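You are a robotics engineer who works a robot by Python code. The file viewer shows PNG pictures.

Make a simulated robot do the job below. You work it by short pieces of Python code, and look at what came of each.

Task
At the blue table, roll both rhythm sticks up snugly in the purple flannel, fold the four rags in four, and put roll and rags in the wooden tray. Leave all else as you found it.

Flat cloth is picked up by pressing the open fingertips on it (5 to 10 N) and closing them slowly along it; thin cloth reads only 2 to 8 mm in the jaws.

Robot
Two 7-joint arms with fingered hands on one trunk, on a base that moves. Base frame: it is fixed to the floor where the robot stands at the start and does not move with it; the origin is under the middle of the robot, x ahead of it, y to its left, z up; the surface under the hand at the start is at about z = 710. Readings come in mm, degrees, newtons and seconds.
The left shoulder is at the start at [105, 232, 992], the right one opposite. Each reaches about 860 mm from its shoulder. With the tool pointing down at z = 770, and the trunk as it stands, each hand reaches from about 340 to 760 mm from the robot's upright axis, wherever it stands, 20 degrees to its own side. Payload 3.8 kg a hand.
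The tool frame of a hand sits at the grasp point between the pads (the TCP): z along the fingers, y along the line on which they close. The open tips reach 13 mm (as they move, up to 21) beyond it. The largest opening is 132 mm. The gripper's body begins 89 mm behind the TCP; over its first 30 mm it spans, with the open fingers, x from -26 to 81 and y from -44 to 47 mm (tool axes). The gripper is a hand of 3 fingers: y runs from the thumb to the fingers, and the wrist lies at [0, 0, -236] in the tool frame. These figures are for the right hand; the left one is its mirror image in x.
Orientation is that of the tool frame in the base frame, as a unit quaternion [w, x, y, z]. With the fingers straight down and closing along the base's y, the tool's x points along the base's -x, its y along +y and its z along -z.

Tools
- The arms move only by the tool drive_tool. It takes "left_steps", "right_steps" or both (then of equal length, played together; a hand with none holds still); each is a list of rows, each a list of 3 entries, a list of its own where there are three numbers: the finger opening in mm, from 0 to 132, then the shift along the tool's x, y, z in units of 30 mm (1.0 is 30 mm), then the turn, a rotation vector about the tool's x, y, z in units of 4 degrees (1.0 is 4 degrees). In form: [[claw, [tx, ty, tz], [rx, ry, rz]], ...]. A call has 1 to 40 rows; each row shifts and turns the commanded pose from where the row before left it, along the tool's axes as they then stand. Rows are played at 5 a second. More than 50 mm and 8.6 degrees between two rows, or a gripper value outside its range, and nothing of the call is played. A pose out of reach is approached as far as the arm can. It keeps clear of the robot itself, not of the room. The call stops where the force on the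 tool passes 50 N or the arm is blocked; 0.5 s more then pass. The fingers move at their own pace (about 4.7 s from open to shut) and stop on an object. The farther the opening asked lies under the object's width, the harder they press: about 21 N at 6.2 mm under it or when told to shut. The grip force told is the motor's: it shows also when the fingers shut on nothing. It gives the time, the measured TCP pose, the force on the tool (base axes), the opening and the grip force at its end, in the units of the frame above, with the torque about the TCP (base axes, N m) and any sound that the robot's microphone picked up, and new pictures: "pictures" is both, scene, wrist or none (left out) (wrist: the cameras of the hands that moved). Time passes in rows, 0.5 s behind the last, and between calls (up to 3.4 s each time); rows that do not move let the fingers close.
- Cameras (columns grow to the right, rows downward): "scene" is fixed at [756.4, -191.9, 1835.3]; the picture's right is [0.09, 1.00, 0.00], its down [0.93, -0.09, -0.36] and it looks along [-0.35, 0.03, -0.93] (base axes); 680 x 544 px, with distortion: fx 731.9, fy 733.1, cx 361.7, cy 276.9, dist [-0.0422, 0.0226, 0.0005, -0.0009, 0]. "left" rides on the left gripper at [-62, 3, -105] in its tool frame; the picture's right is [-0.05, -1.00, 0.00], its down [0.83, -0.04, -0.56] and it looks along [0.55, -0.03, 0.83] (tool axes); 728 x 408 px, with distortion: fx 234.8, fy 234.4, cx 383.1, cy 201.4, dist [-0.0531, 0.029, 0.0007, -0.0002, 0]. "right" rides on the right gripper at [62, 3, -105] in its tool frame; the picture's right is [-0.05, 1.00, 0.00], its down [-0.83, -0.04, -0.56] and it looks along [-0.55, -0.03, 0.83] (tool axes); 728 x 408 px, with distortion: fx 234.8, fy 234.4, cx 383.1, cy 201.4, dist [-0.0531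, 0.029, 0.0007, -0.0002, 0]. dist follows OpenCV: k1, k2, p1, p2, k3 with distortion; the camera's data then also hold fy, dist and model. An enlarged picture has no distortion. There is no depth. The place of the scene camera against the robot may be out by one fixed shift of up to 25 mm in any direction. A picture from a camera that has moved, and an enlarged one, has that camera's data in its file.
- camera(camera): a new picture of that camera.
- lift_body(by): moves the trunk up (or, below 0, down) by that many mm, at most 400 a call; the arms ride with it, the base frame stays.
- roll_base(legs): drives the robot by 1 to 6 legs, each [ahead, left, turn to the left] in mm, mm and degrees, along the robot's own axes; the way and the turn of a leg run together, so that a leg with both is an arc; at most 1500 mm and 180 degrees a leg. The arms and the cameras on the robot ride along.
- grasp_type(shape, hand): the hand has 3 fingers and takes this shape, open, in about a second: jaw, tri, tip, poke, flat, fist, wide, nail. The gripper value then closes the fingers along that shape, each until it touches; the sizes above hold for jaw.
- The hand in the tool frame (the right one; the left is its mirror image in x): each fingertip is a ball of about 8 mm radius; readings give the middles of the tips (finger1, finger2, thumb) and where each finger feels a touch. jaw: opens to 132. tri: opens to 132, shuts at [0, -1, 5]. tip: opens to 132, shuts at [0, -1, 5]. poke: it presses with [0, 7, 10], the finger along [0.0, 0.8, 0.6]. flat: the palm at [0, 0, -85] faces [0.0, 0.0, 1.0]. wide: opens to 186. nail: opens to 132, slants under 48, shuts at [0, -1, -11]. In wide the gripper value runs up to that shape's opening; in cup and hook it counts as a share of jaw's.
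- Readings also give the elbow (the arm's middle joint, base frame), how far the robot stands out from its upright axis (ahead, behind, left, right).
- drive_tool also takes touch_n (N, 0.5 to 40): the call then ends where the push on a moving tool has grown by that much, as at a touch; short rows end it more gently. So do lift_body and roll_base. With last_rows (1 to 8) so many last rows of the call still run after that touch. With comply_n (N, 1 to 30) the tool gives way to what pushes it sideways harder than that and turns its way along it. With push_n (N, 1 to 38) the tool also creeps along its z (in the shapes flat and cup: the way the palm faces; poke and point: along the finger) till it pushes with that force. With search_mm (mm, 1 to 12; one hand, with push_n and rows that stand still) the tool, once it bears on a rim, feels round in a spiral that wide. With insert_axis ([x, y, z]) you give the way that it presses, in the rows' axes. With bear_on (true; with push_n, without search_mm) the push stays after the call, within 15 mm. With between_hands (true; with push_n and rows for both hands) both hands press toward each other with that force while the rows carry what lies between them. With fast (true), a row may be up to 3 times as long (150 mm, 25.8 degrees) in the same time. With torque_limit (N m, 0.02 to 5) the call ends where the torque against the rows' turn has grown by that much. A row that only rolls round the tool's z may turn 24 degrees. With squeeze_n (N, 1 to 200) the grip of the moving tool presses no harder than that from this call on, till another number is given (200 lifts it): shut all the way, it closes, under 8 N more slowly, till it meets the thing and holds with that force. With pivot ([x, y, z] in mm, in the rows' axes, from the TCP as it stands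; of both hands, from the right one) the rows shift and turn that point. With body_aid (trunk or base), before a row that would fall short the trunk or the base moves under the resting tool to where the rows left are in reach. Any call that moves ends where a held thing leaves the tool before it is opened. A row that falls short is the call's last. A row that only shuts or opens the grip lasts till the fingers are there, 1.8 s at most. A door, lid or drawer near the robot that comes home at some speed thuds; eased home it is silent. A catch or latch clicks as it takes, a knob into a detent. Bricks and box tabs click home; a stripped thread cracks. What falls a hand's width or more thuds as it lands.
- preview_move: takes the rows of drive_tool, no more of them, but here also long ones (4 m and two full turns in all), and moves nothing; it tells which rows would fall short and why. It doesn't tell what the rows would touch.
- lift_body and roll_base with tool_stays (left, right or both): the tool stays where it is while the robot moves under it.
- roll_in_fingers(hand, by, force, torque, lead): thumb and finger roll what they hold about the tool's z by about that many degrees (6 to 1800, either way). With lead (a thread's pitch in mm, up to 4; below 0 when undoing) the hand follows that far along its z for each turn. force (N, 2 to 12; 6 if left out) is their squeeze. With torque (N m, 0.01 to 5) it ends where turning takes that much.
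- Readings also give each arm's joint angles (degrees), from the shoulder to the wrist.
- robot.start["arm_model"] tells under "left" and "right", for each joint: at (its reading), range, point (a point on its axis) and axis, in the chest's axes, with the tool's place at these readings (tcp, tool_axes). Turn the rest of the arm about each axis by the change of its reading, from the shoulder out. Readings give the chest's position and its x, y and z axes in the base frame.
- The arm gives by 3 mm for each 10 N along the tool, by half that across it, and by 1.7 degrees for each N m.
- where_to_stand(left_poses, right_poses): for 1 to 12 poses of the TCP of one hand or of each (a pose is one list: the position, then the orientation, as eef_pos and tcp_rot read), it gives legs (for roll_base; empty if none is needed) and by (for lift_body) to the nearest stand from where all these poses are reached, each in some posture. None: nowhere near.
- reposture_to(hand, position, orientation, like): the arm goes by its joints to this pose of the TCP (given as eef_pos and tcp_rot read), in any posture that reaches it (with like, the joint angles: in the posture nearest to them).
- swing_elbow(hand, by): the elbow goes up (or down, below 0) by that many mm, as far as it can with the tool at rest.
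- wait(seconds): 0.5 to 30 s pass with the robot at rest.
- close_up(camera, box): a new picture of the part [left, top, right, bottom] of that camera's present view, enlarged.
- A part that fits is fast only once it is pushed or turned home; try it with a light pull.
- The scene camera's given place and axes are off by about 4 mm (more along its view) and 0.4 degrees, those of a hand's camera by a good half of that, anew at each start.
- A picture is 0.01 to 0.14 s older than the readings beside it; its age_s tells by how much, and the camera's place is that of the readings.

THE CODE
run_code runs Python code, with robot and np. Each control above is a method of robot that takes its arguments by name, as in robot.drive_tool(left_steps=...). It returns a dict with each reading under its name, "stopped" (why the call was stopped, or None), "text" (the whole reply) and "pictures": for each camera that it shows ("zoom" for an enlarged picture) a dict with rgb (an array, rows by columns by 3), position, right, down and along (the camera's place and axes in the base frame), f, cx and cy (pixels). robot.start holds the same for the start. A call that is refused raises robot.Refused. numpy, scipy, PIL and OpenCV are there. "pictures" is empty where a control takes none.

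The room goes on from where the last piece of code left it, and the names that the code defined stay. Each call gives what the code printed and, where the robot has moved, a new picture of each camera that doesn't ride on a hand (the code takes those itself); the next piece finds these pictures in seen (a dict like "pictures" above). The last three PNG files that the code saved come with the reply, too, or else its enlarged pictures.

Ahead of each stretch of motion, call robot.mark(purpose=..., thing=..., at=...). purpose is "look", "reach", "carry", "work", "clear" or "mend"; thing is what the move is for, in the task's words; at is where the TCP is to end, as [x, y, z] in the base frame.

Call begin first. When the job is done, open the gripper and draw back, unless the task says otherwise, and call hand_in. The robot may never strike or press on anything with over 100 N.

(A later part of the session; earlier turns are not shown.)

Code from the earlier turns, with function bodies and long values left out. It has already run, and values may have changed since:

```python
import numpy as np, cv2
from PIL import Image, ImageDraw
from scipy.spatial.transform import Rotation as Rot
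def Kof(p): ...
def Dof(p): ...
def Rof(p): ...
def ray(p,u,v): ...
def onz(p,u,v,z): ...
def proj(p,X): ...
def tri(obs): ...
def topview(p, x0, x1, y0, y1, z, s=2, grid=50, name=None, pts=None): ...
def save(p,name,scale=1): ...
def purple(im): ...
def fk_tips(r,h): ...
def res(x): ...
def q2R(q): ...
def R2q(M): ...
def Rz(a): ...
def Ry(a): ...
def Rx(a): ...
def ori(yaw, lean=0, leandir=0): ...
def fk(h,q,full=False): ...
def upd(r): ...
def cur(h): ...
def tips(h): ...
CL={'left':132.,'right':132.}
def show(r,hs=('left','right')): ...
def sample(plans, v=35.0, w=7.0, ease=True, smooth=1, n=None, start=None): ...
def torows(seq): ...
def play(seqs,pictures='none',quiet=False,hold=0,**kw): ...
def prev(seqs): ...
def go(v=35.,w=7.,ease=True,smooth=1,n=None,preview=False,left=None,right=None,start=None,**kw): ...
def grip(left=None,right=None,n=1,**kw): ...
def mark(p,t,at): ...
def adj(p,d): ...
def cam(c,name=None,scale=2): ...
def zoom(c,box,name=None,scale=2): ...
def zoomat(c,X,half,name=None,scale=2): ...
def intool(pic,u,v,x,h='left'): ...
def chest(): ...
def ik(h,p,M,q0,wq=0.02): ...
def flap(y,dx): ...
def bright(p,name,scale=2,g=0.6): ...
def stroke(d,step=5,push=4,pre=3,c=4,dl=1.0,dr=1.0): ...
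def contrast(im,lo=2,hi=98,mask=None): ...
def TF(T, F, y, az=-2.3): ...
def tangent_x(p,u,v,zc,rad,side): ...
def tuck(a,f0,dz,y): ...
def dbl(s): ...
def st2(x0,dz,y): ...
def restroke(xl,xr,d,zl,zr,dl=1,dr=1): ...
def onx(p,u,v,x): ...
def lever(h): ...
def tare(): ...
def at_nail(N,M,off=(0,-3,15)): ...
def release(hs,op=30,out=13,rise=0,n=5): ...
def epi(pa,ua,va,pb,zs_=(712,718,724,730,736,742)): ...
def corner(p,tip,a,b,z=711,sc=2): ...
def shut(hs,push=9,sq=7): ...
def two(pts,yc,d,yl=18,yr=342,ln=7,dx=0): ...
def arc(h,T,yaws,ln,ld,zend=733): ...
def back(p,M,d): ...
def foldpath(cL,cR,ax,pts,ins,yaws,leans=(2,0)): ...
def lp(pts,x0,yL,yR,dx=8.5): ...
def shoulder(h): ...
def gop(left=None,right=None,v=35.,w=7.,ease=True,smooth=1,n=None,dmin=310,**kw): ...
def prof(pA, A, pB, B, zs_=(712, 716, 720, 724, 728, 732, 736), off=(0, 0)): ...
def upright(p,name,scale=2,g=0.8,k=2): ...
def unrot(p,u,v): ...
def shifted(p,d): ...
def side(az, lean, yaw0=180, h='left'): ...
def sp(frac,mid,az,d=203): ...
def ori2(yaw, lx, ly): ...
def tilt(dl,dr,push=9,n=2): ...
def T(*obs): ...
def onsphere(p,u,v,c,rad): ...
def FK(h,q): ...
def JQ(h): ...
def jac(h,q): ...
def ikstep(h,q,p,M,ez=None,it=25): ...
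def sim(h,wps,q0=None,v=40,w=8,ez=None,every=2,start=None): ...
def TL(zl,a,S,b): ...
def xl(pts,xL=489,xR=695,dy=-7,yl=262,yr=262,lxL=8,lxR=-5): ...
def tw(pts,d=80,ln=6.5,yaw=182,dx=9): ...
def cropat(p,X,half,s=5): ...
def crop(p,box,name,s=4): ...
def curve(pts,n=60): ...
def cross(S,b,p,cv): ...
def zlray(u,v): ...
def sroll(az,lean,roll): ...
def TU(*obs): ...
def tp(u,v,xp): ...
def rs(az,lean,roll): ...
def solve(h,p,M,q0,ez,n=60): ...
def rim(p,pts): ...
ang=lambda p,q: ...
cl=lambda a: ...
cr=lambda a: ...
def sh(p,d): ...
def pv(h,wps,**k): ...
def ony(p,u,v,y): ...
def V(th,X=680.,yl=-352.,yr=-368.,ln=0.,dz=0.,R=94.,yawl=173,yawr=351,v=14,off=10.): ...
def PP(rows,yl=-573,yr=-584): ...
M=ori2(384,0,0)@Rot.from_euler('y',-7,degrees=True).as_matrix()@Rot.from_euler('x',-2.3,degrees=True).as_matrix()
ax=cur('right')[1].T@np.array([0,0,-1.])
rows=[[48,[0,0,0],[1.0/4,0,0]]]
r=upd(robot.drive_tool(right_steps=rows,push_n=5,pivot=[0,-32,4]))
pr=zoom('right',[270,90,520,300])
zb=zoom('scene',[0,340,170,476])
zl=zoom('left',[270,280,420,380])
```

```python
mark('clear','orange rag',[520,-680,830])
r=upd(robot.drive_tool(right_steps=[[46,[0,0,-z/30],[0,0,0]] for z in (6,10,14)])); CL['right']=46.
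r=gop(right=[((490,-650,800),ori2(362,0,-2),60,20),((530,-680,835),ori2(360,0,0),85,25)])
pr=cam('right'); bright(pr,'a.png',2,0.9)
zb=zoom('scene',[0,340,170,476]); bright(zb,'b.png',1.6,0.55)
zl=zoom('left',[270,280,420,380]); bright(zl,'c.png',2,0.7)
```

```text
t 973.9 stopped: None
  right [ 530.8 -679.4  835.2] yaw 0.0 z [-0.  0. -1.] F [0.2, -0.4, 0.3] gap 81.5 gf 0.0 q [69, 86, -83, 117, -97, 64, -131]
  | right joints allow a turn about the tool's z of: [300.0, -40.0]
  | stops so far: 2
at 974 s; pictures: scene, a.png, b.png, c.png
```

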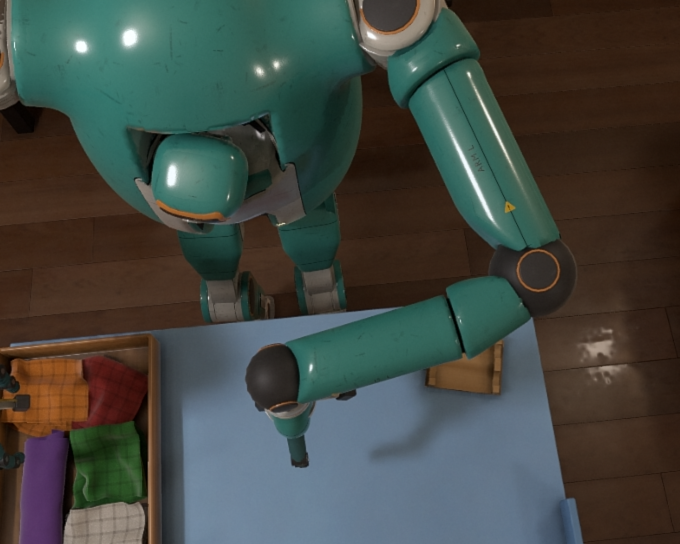

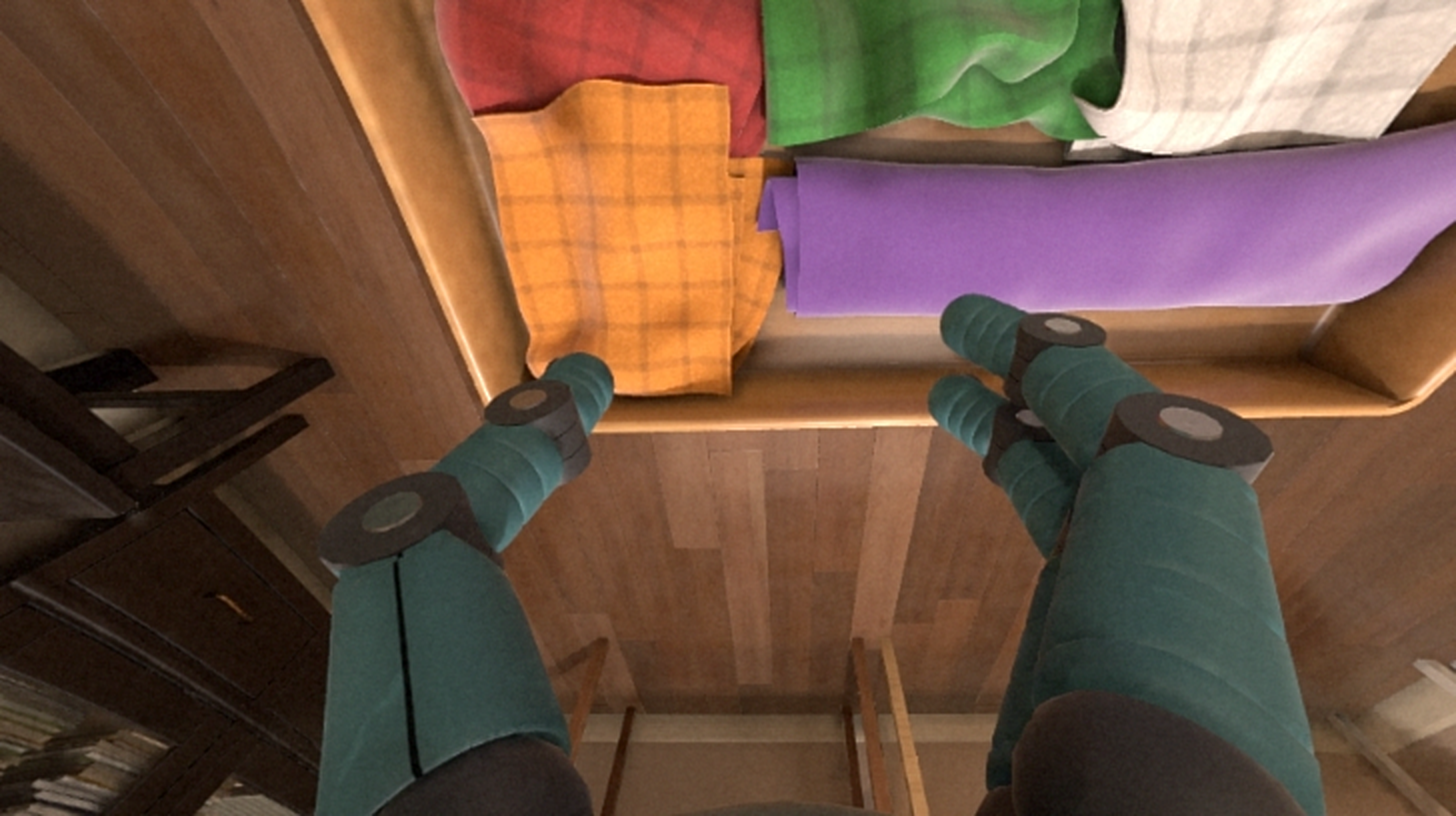

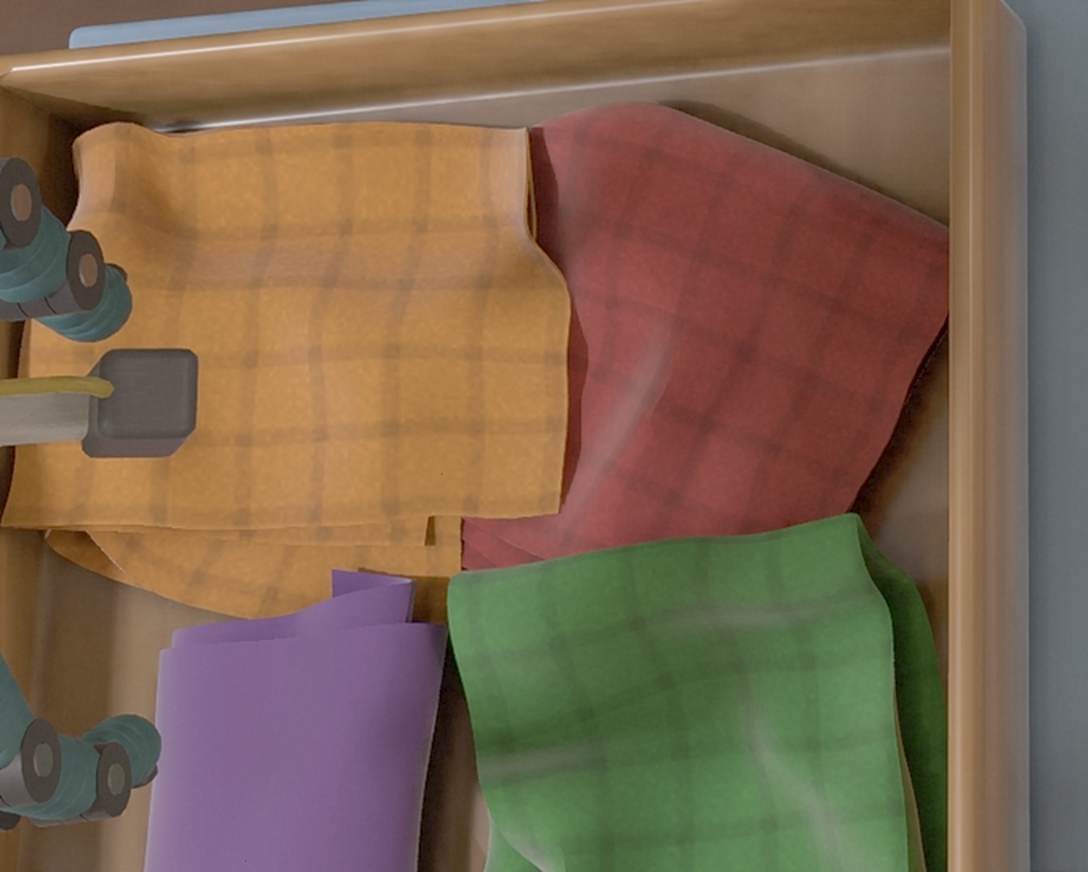

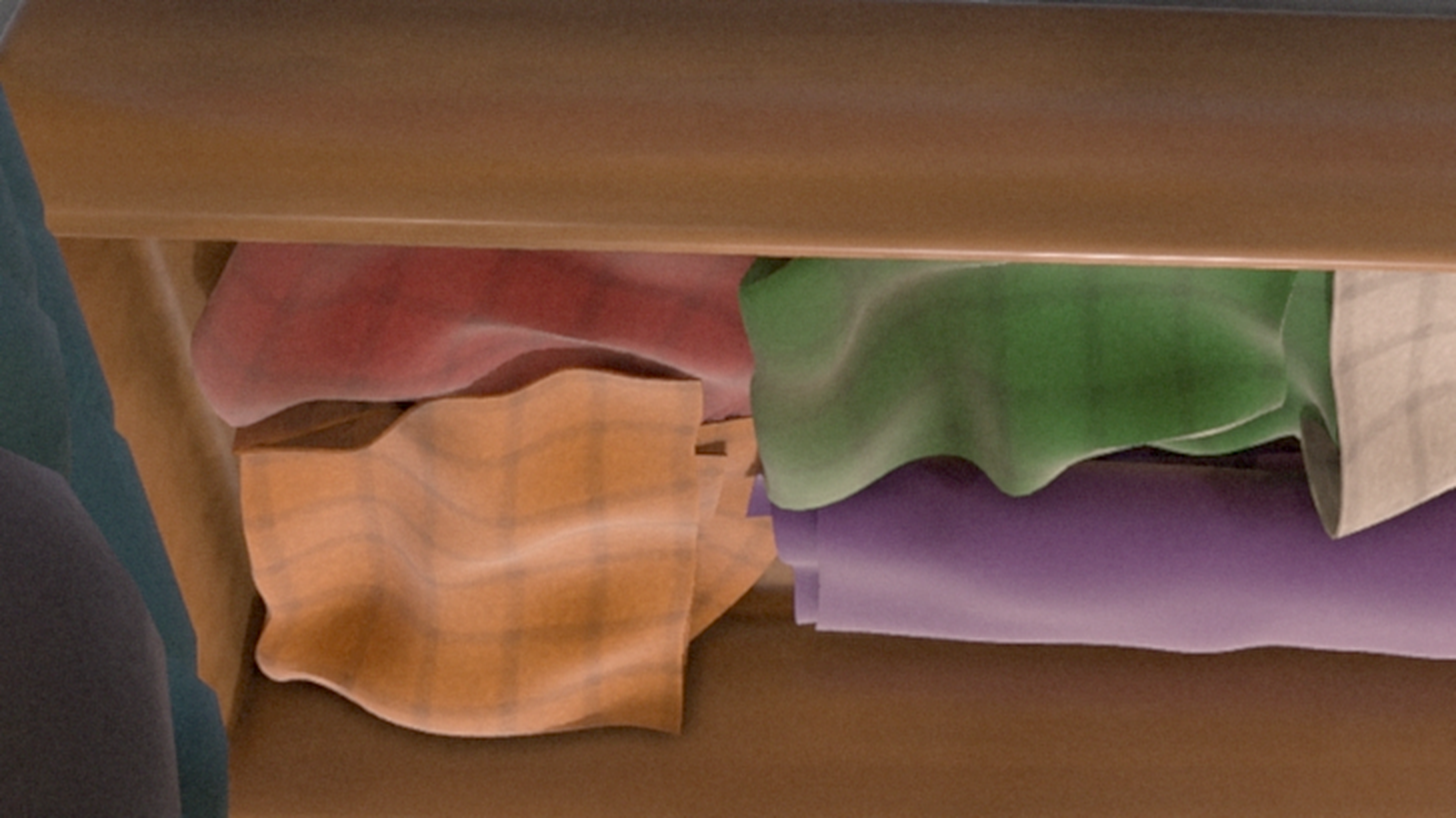

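```python
za=zoom('right',[330,20,450,130]); bright(za,'a.png',2,0.7)
zb2=zoom('scene',[40,405,110,461]); bright(zb2,'b.png',1.8,0.45)
zbs=sh(zb,(8,-14,0)); k=2/1.6; zls=sh(zl,(8,-8,0))
print('top',T((pr,728,85),(zbs,559*k,513*k)),T((pr,728,85),(zls,701,381)))
print('2nd',T((pr,745,177),(zbs,425*k,545*k)))
print('far -y',T((pr,731,395),(zbs,2*k,526*k)),T((pr,731,395),(zls,682,732)))
print('fold +y',T((pr,473,118),(zbs,527*k,128*k)))
print('mid edge',T((pr,640,396),(zls,480,737)))
```

```text
top (array([ 519. , -612.8,  716.5]), [0.3, 0.3]) (array([ 517.8, -612.8,  727.6]), [1.6, 1.6])
2nd (array([ 522.4, -647.7,  709.9]), [0.1, 0.1])
far -y (array([ 514.7, -729.5,  758.9]), [3.5, 3.5]) (array([ 509.2, -741.1,  744.7]), [0.8, 0.8])
fold +y (array([ 426.6, -616.9,  738.9]), [2.0, 2.0])
mid edge (array([ 463.3, -738.2,  747.1]), [2.4, 2.4])
at 974 s; pictures: a.png, b.png
```

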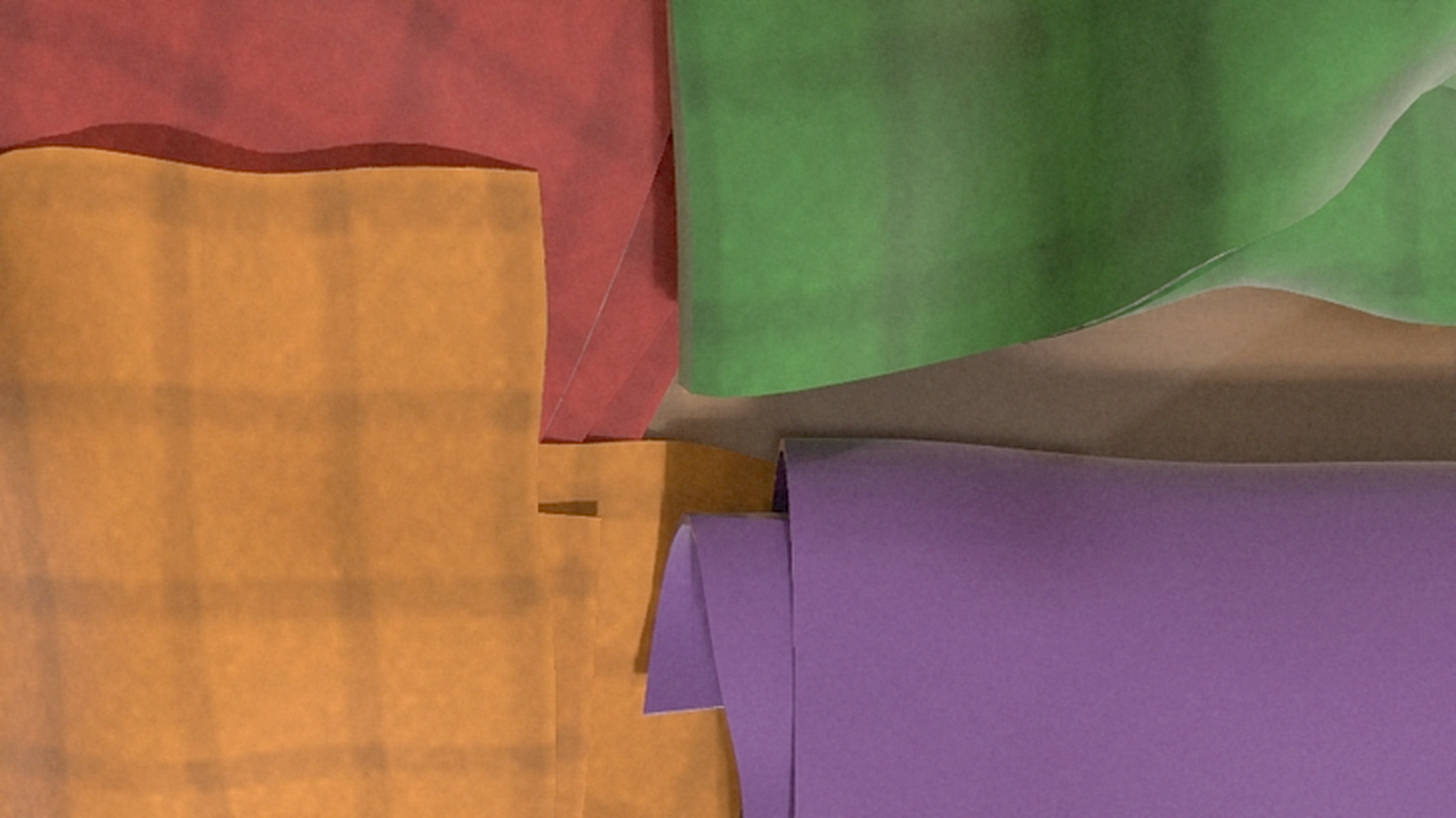

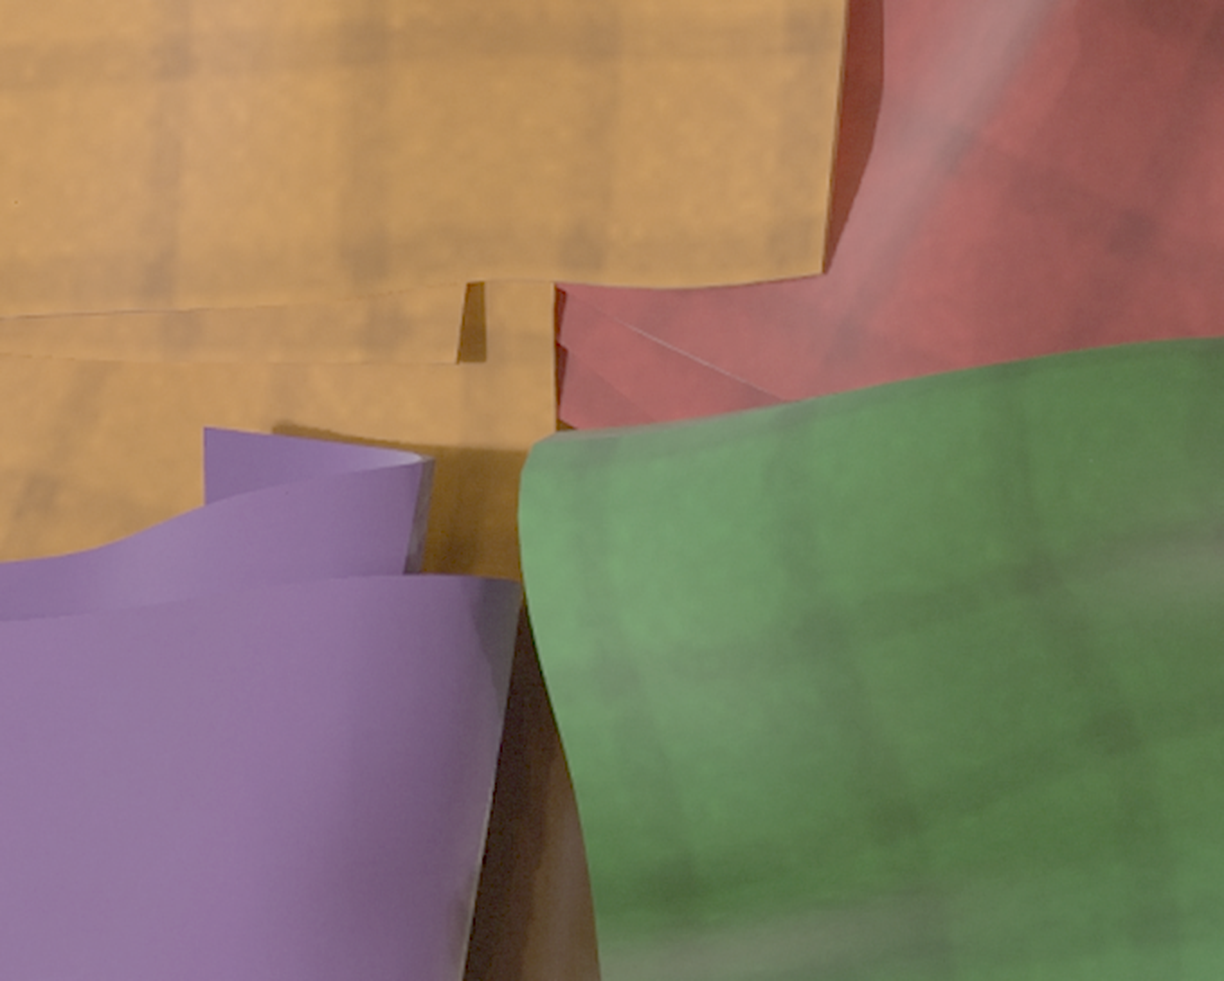

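```python
mark('clear','rags',[520,-520,850])
r=gop(right=[((525,-600,850),ori2(360,0,0),100,30),((520,-520,850),ori2(360,0,0),110,25)])
pr=cam('right'); bright(pr,'a.png',2,0.9)
za=zoom('right',[230,90,480,260]); bright(za,'b.png',2,0.8)
zb=zoom('scene',[0,340,170,476]); bright(zb,'c.png',1.6,0.55)
```

```text
t 975.8 stopped: None
  right [ 518.9 -520.8  849.2] yaw 0.0 z [ 0.  0. -1.] F [-0.2, -0.7, 0.3] gap 106.8 gf 0.0 q [76, 64, -82, 124, -103, 75, -103]
  | right joints allow a turn about the tool's z of: [280.0, -70.0]
  | stops so far: 2
  err right [-1.1 -0.8 -0.8] 0.2
at 976 s; pictures: scene, a.png, b.png, c.png
```

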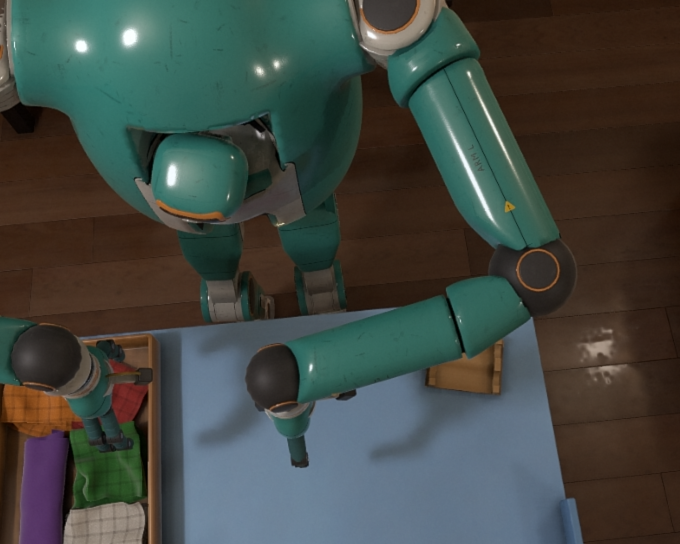

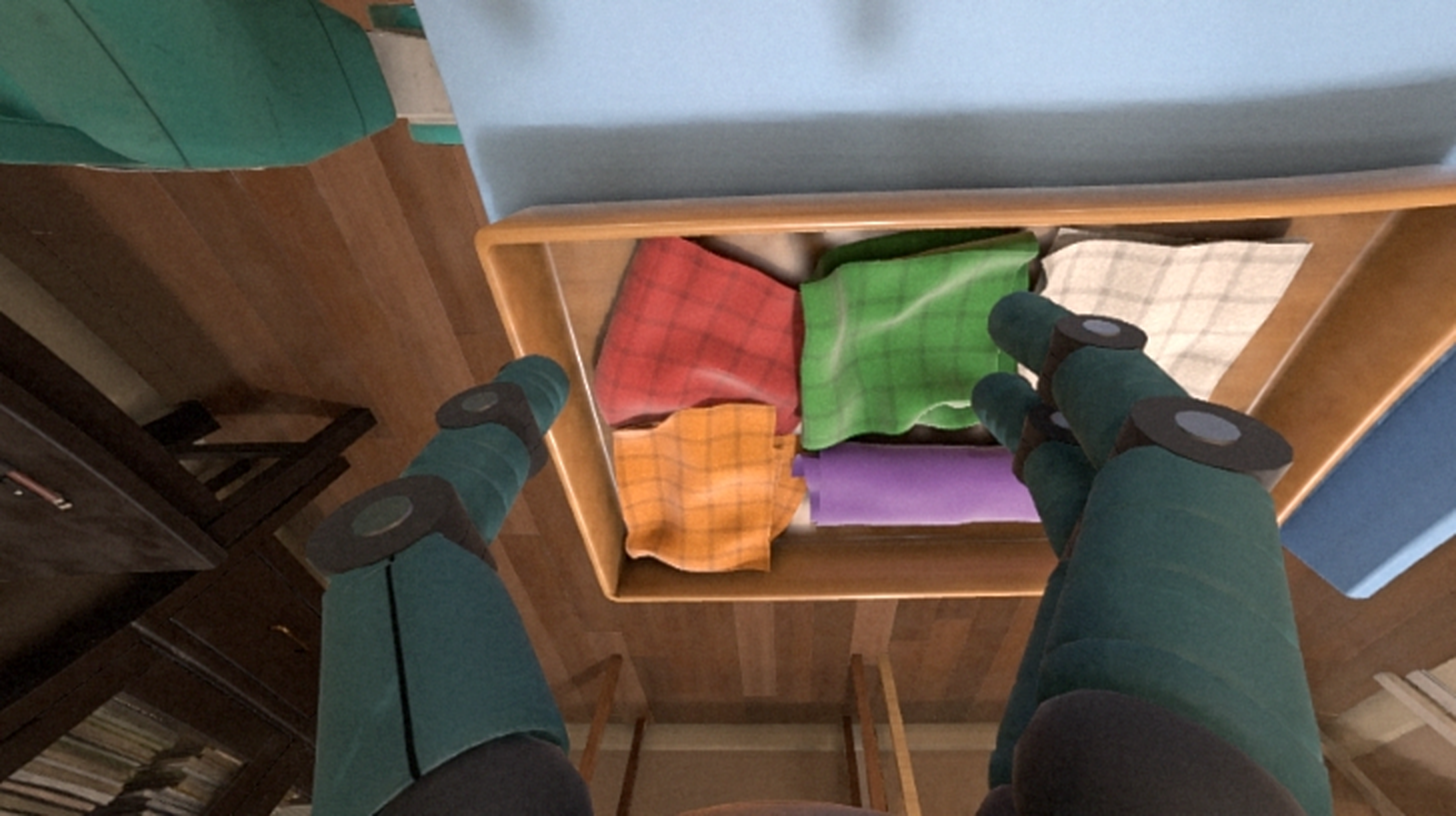

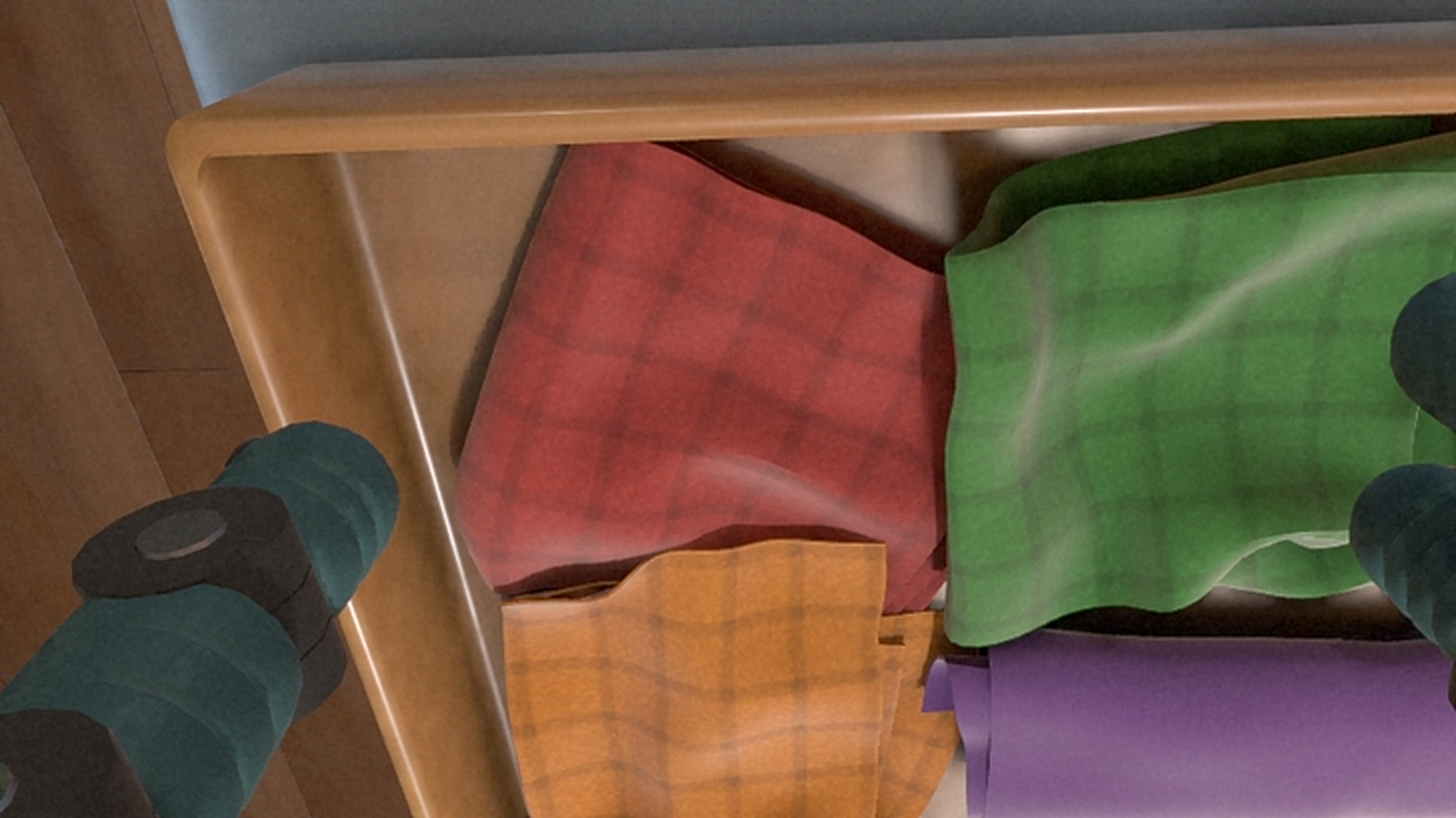

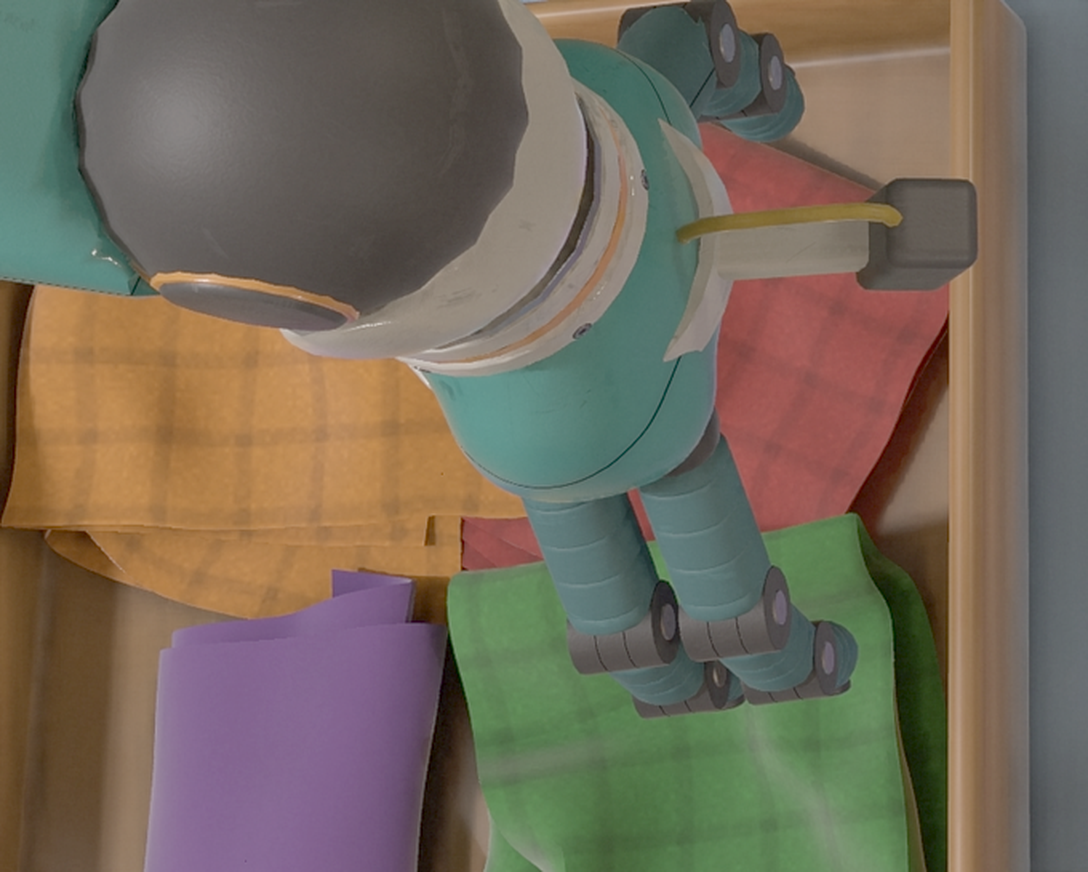

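```python
mark('clear','roll and rags',[540,-470,930])
r=gop(right=[((540,-470,930),ori2(360,0,0),110,30)])
za=zoom('right',[260,150,620,330]); bright(za,'a.png',2,0.9)
zl=zoom('left',[270,270,540,400]); bright(zl,'c.png',2,0.7)
import glob,os
p0=robot.start['pictures']['scene']['rgb']; p1=cam('scene')['rgb']
Image.fromarray(np.hstack([p0,p1])).save('b.png')
```

```text
t 977.2 stopped: None
  right [ 539.6 -469.4  930.3] yaw -0.2 z [-0. -0. -1.] F [0.0, -0.5, 0.2] gap 106.8 gf 0.0 q [87, 59, -77, 120, -91, 82, -100]
  | right joints allow a turn about the tool's z of: [270.0, -70.0]
  | stops so far: 2
at 977 s; pictures: scene, a.png, c.png, b.png
```

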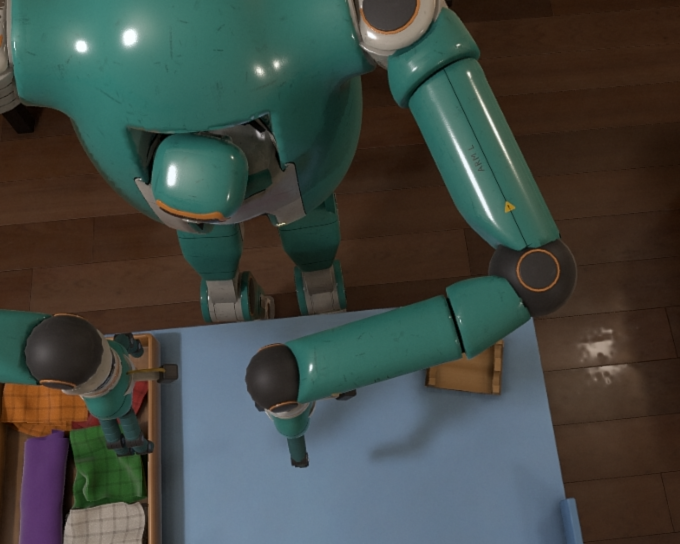

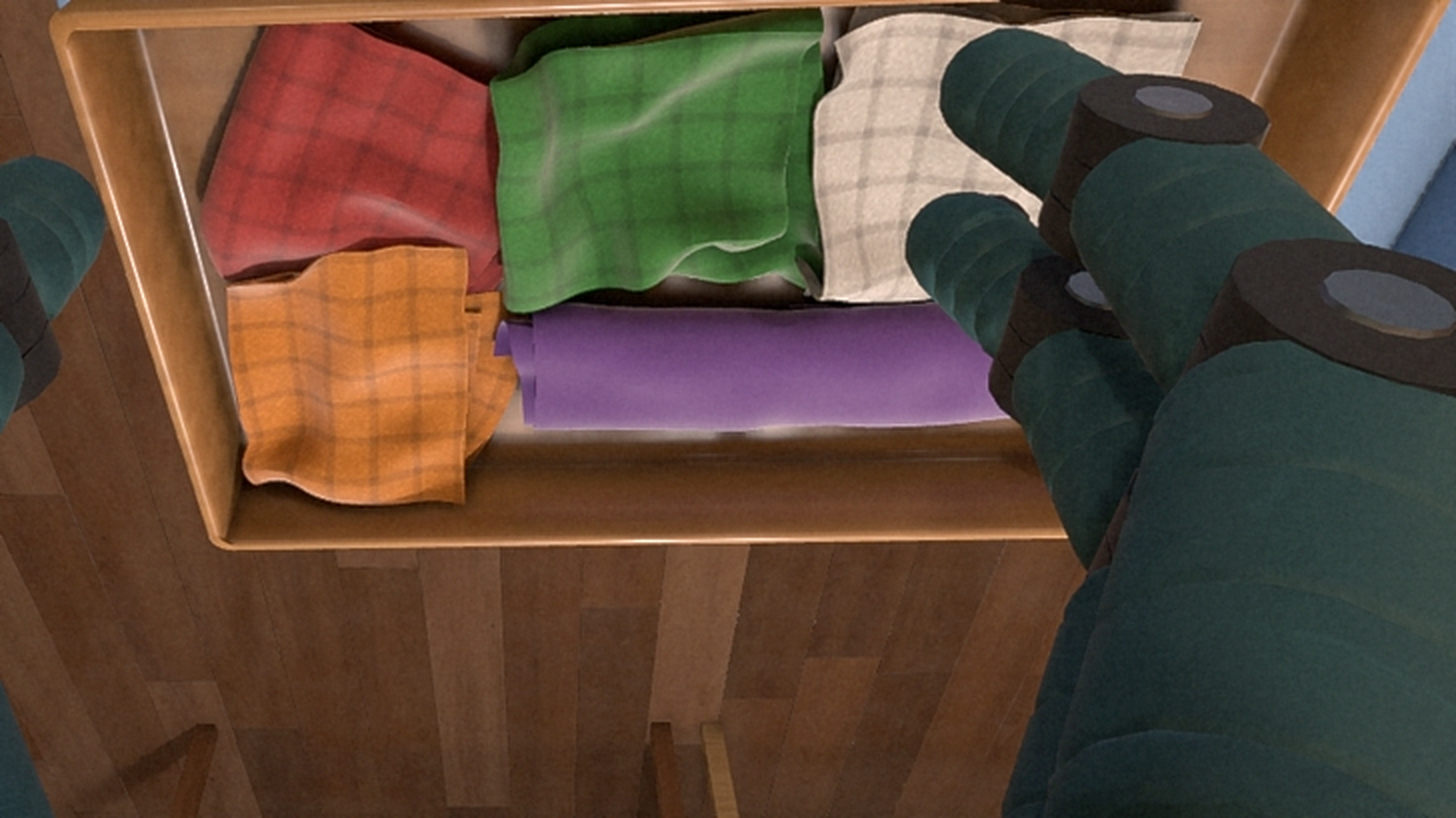

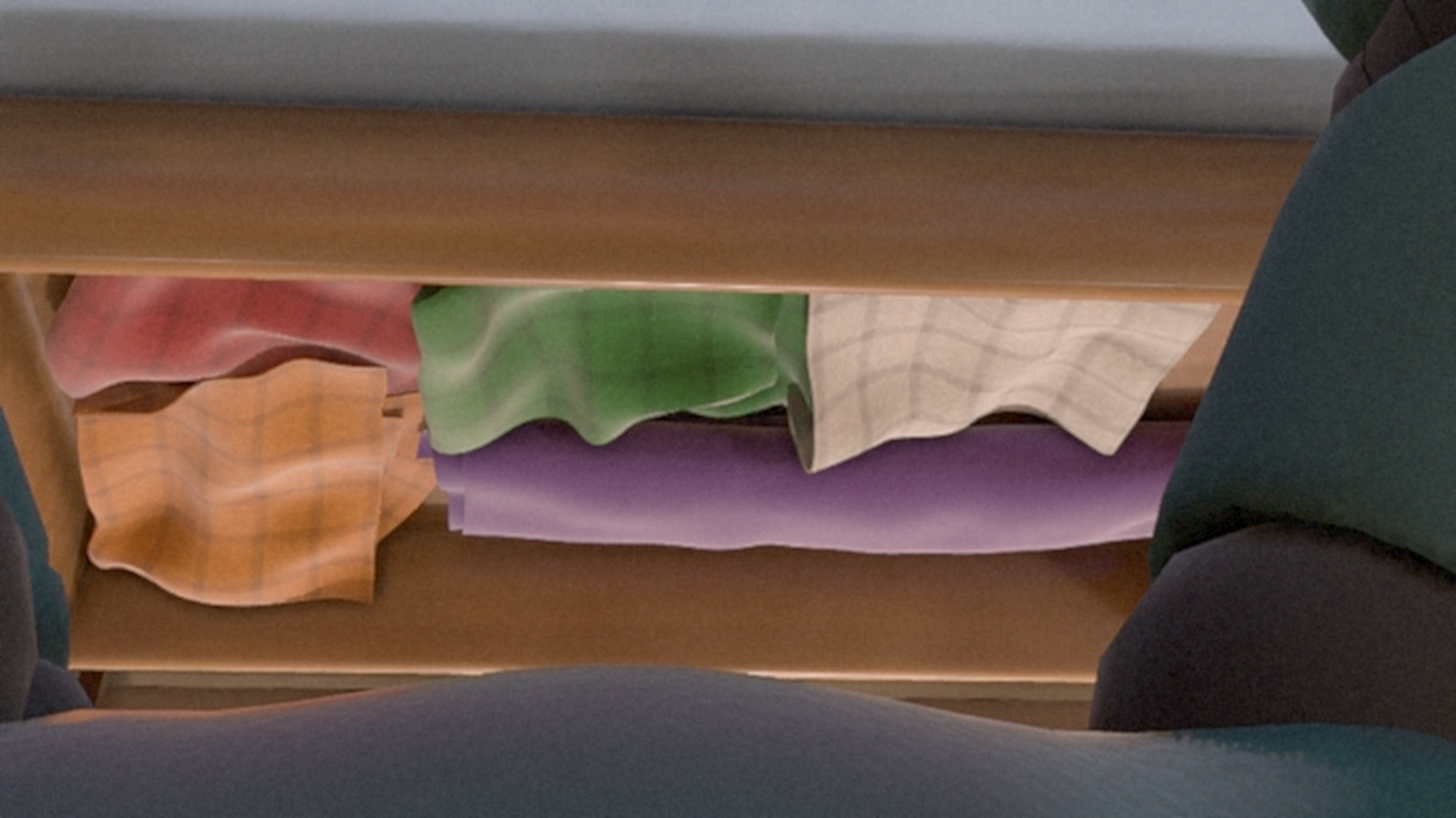

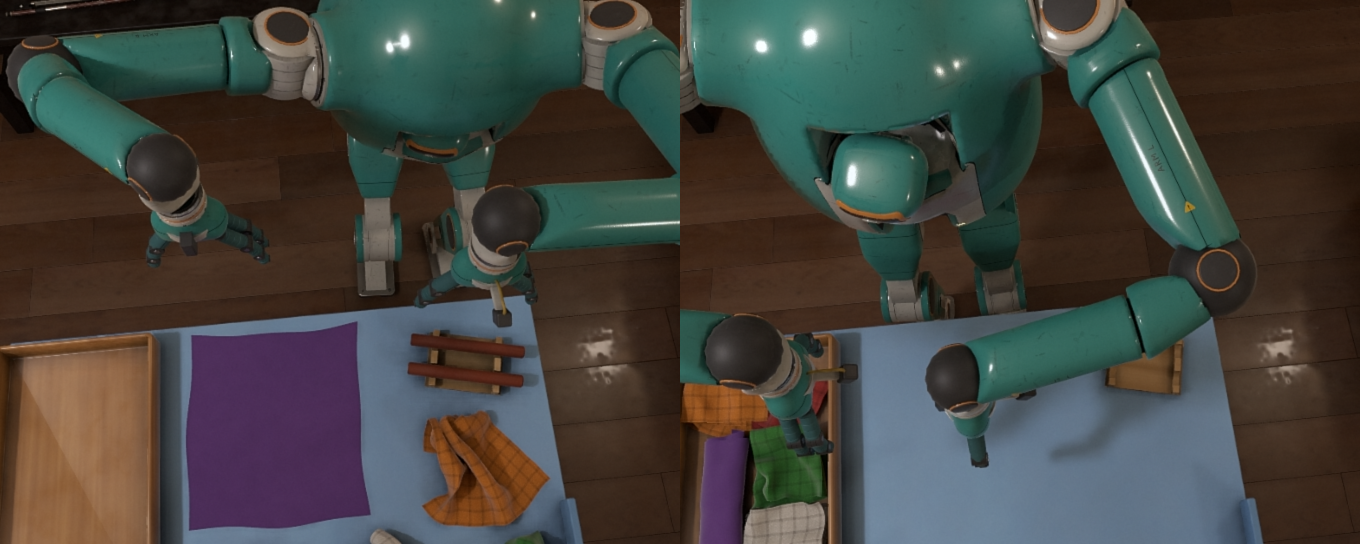

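```python
r = robot.camera(camera="scene")
from PIL import Image
p = r["pictures"]["scene"]
Image.fromarray(p["rgb"]).resize((1360,1088), Image.LANCZOS).save("final_scene.png")
print(r["text"][:600])
```

```text
taken
at 977 s; pictures: final_scene.png
```

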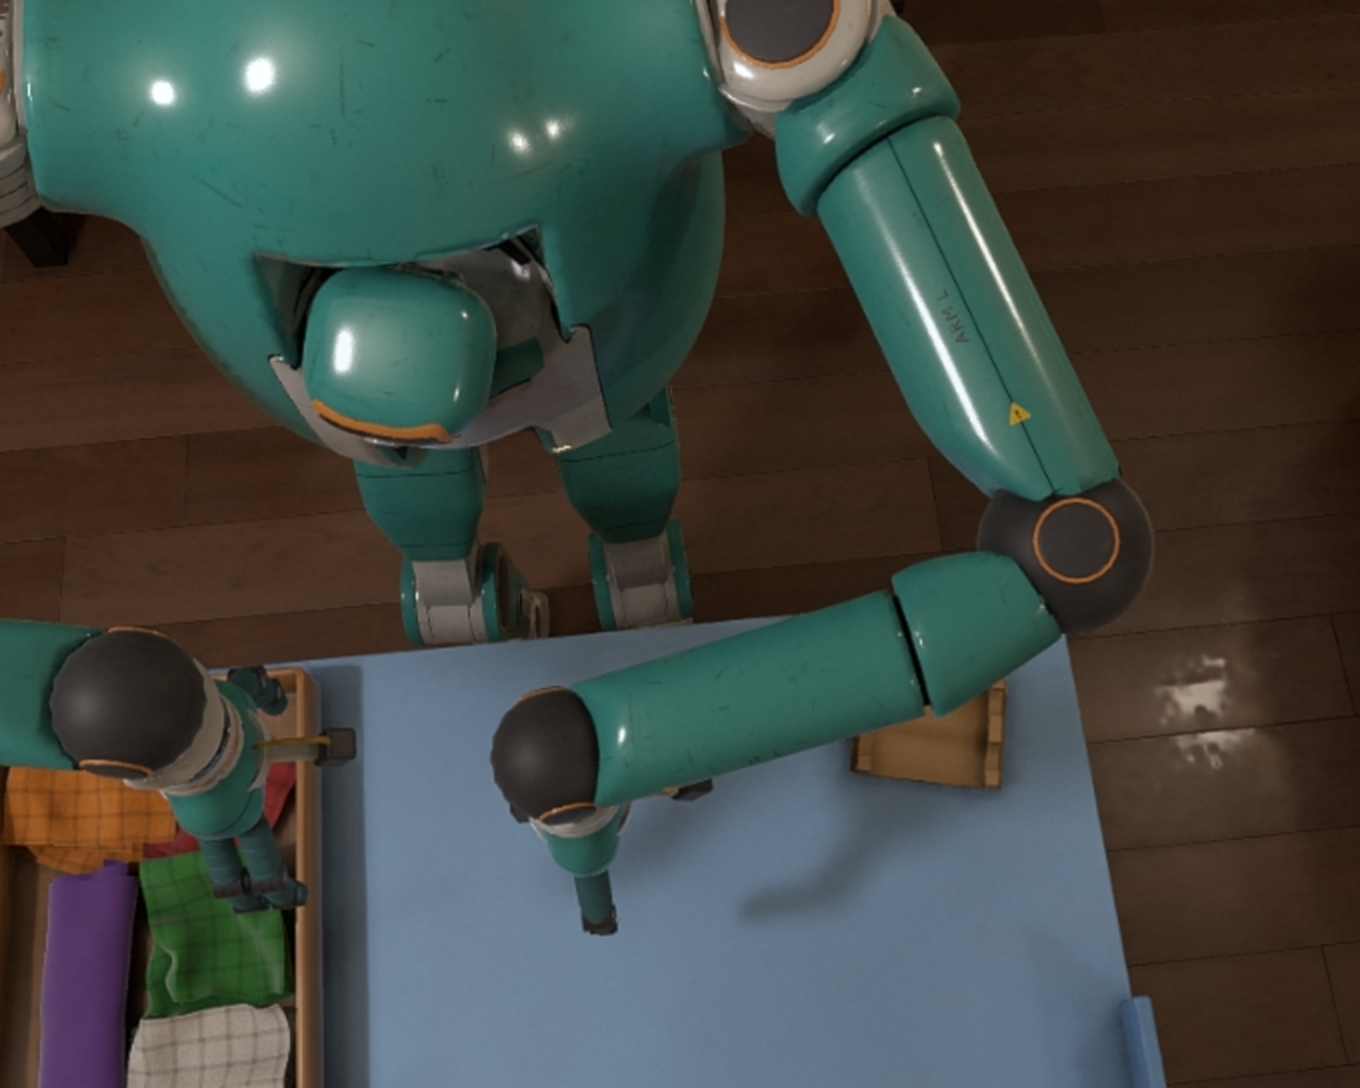

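Request:
hand_in()

```text
Handed in.
```

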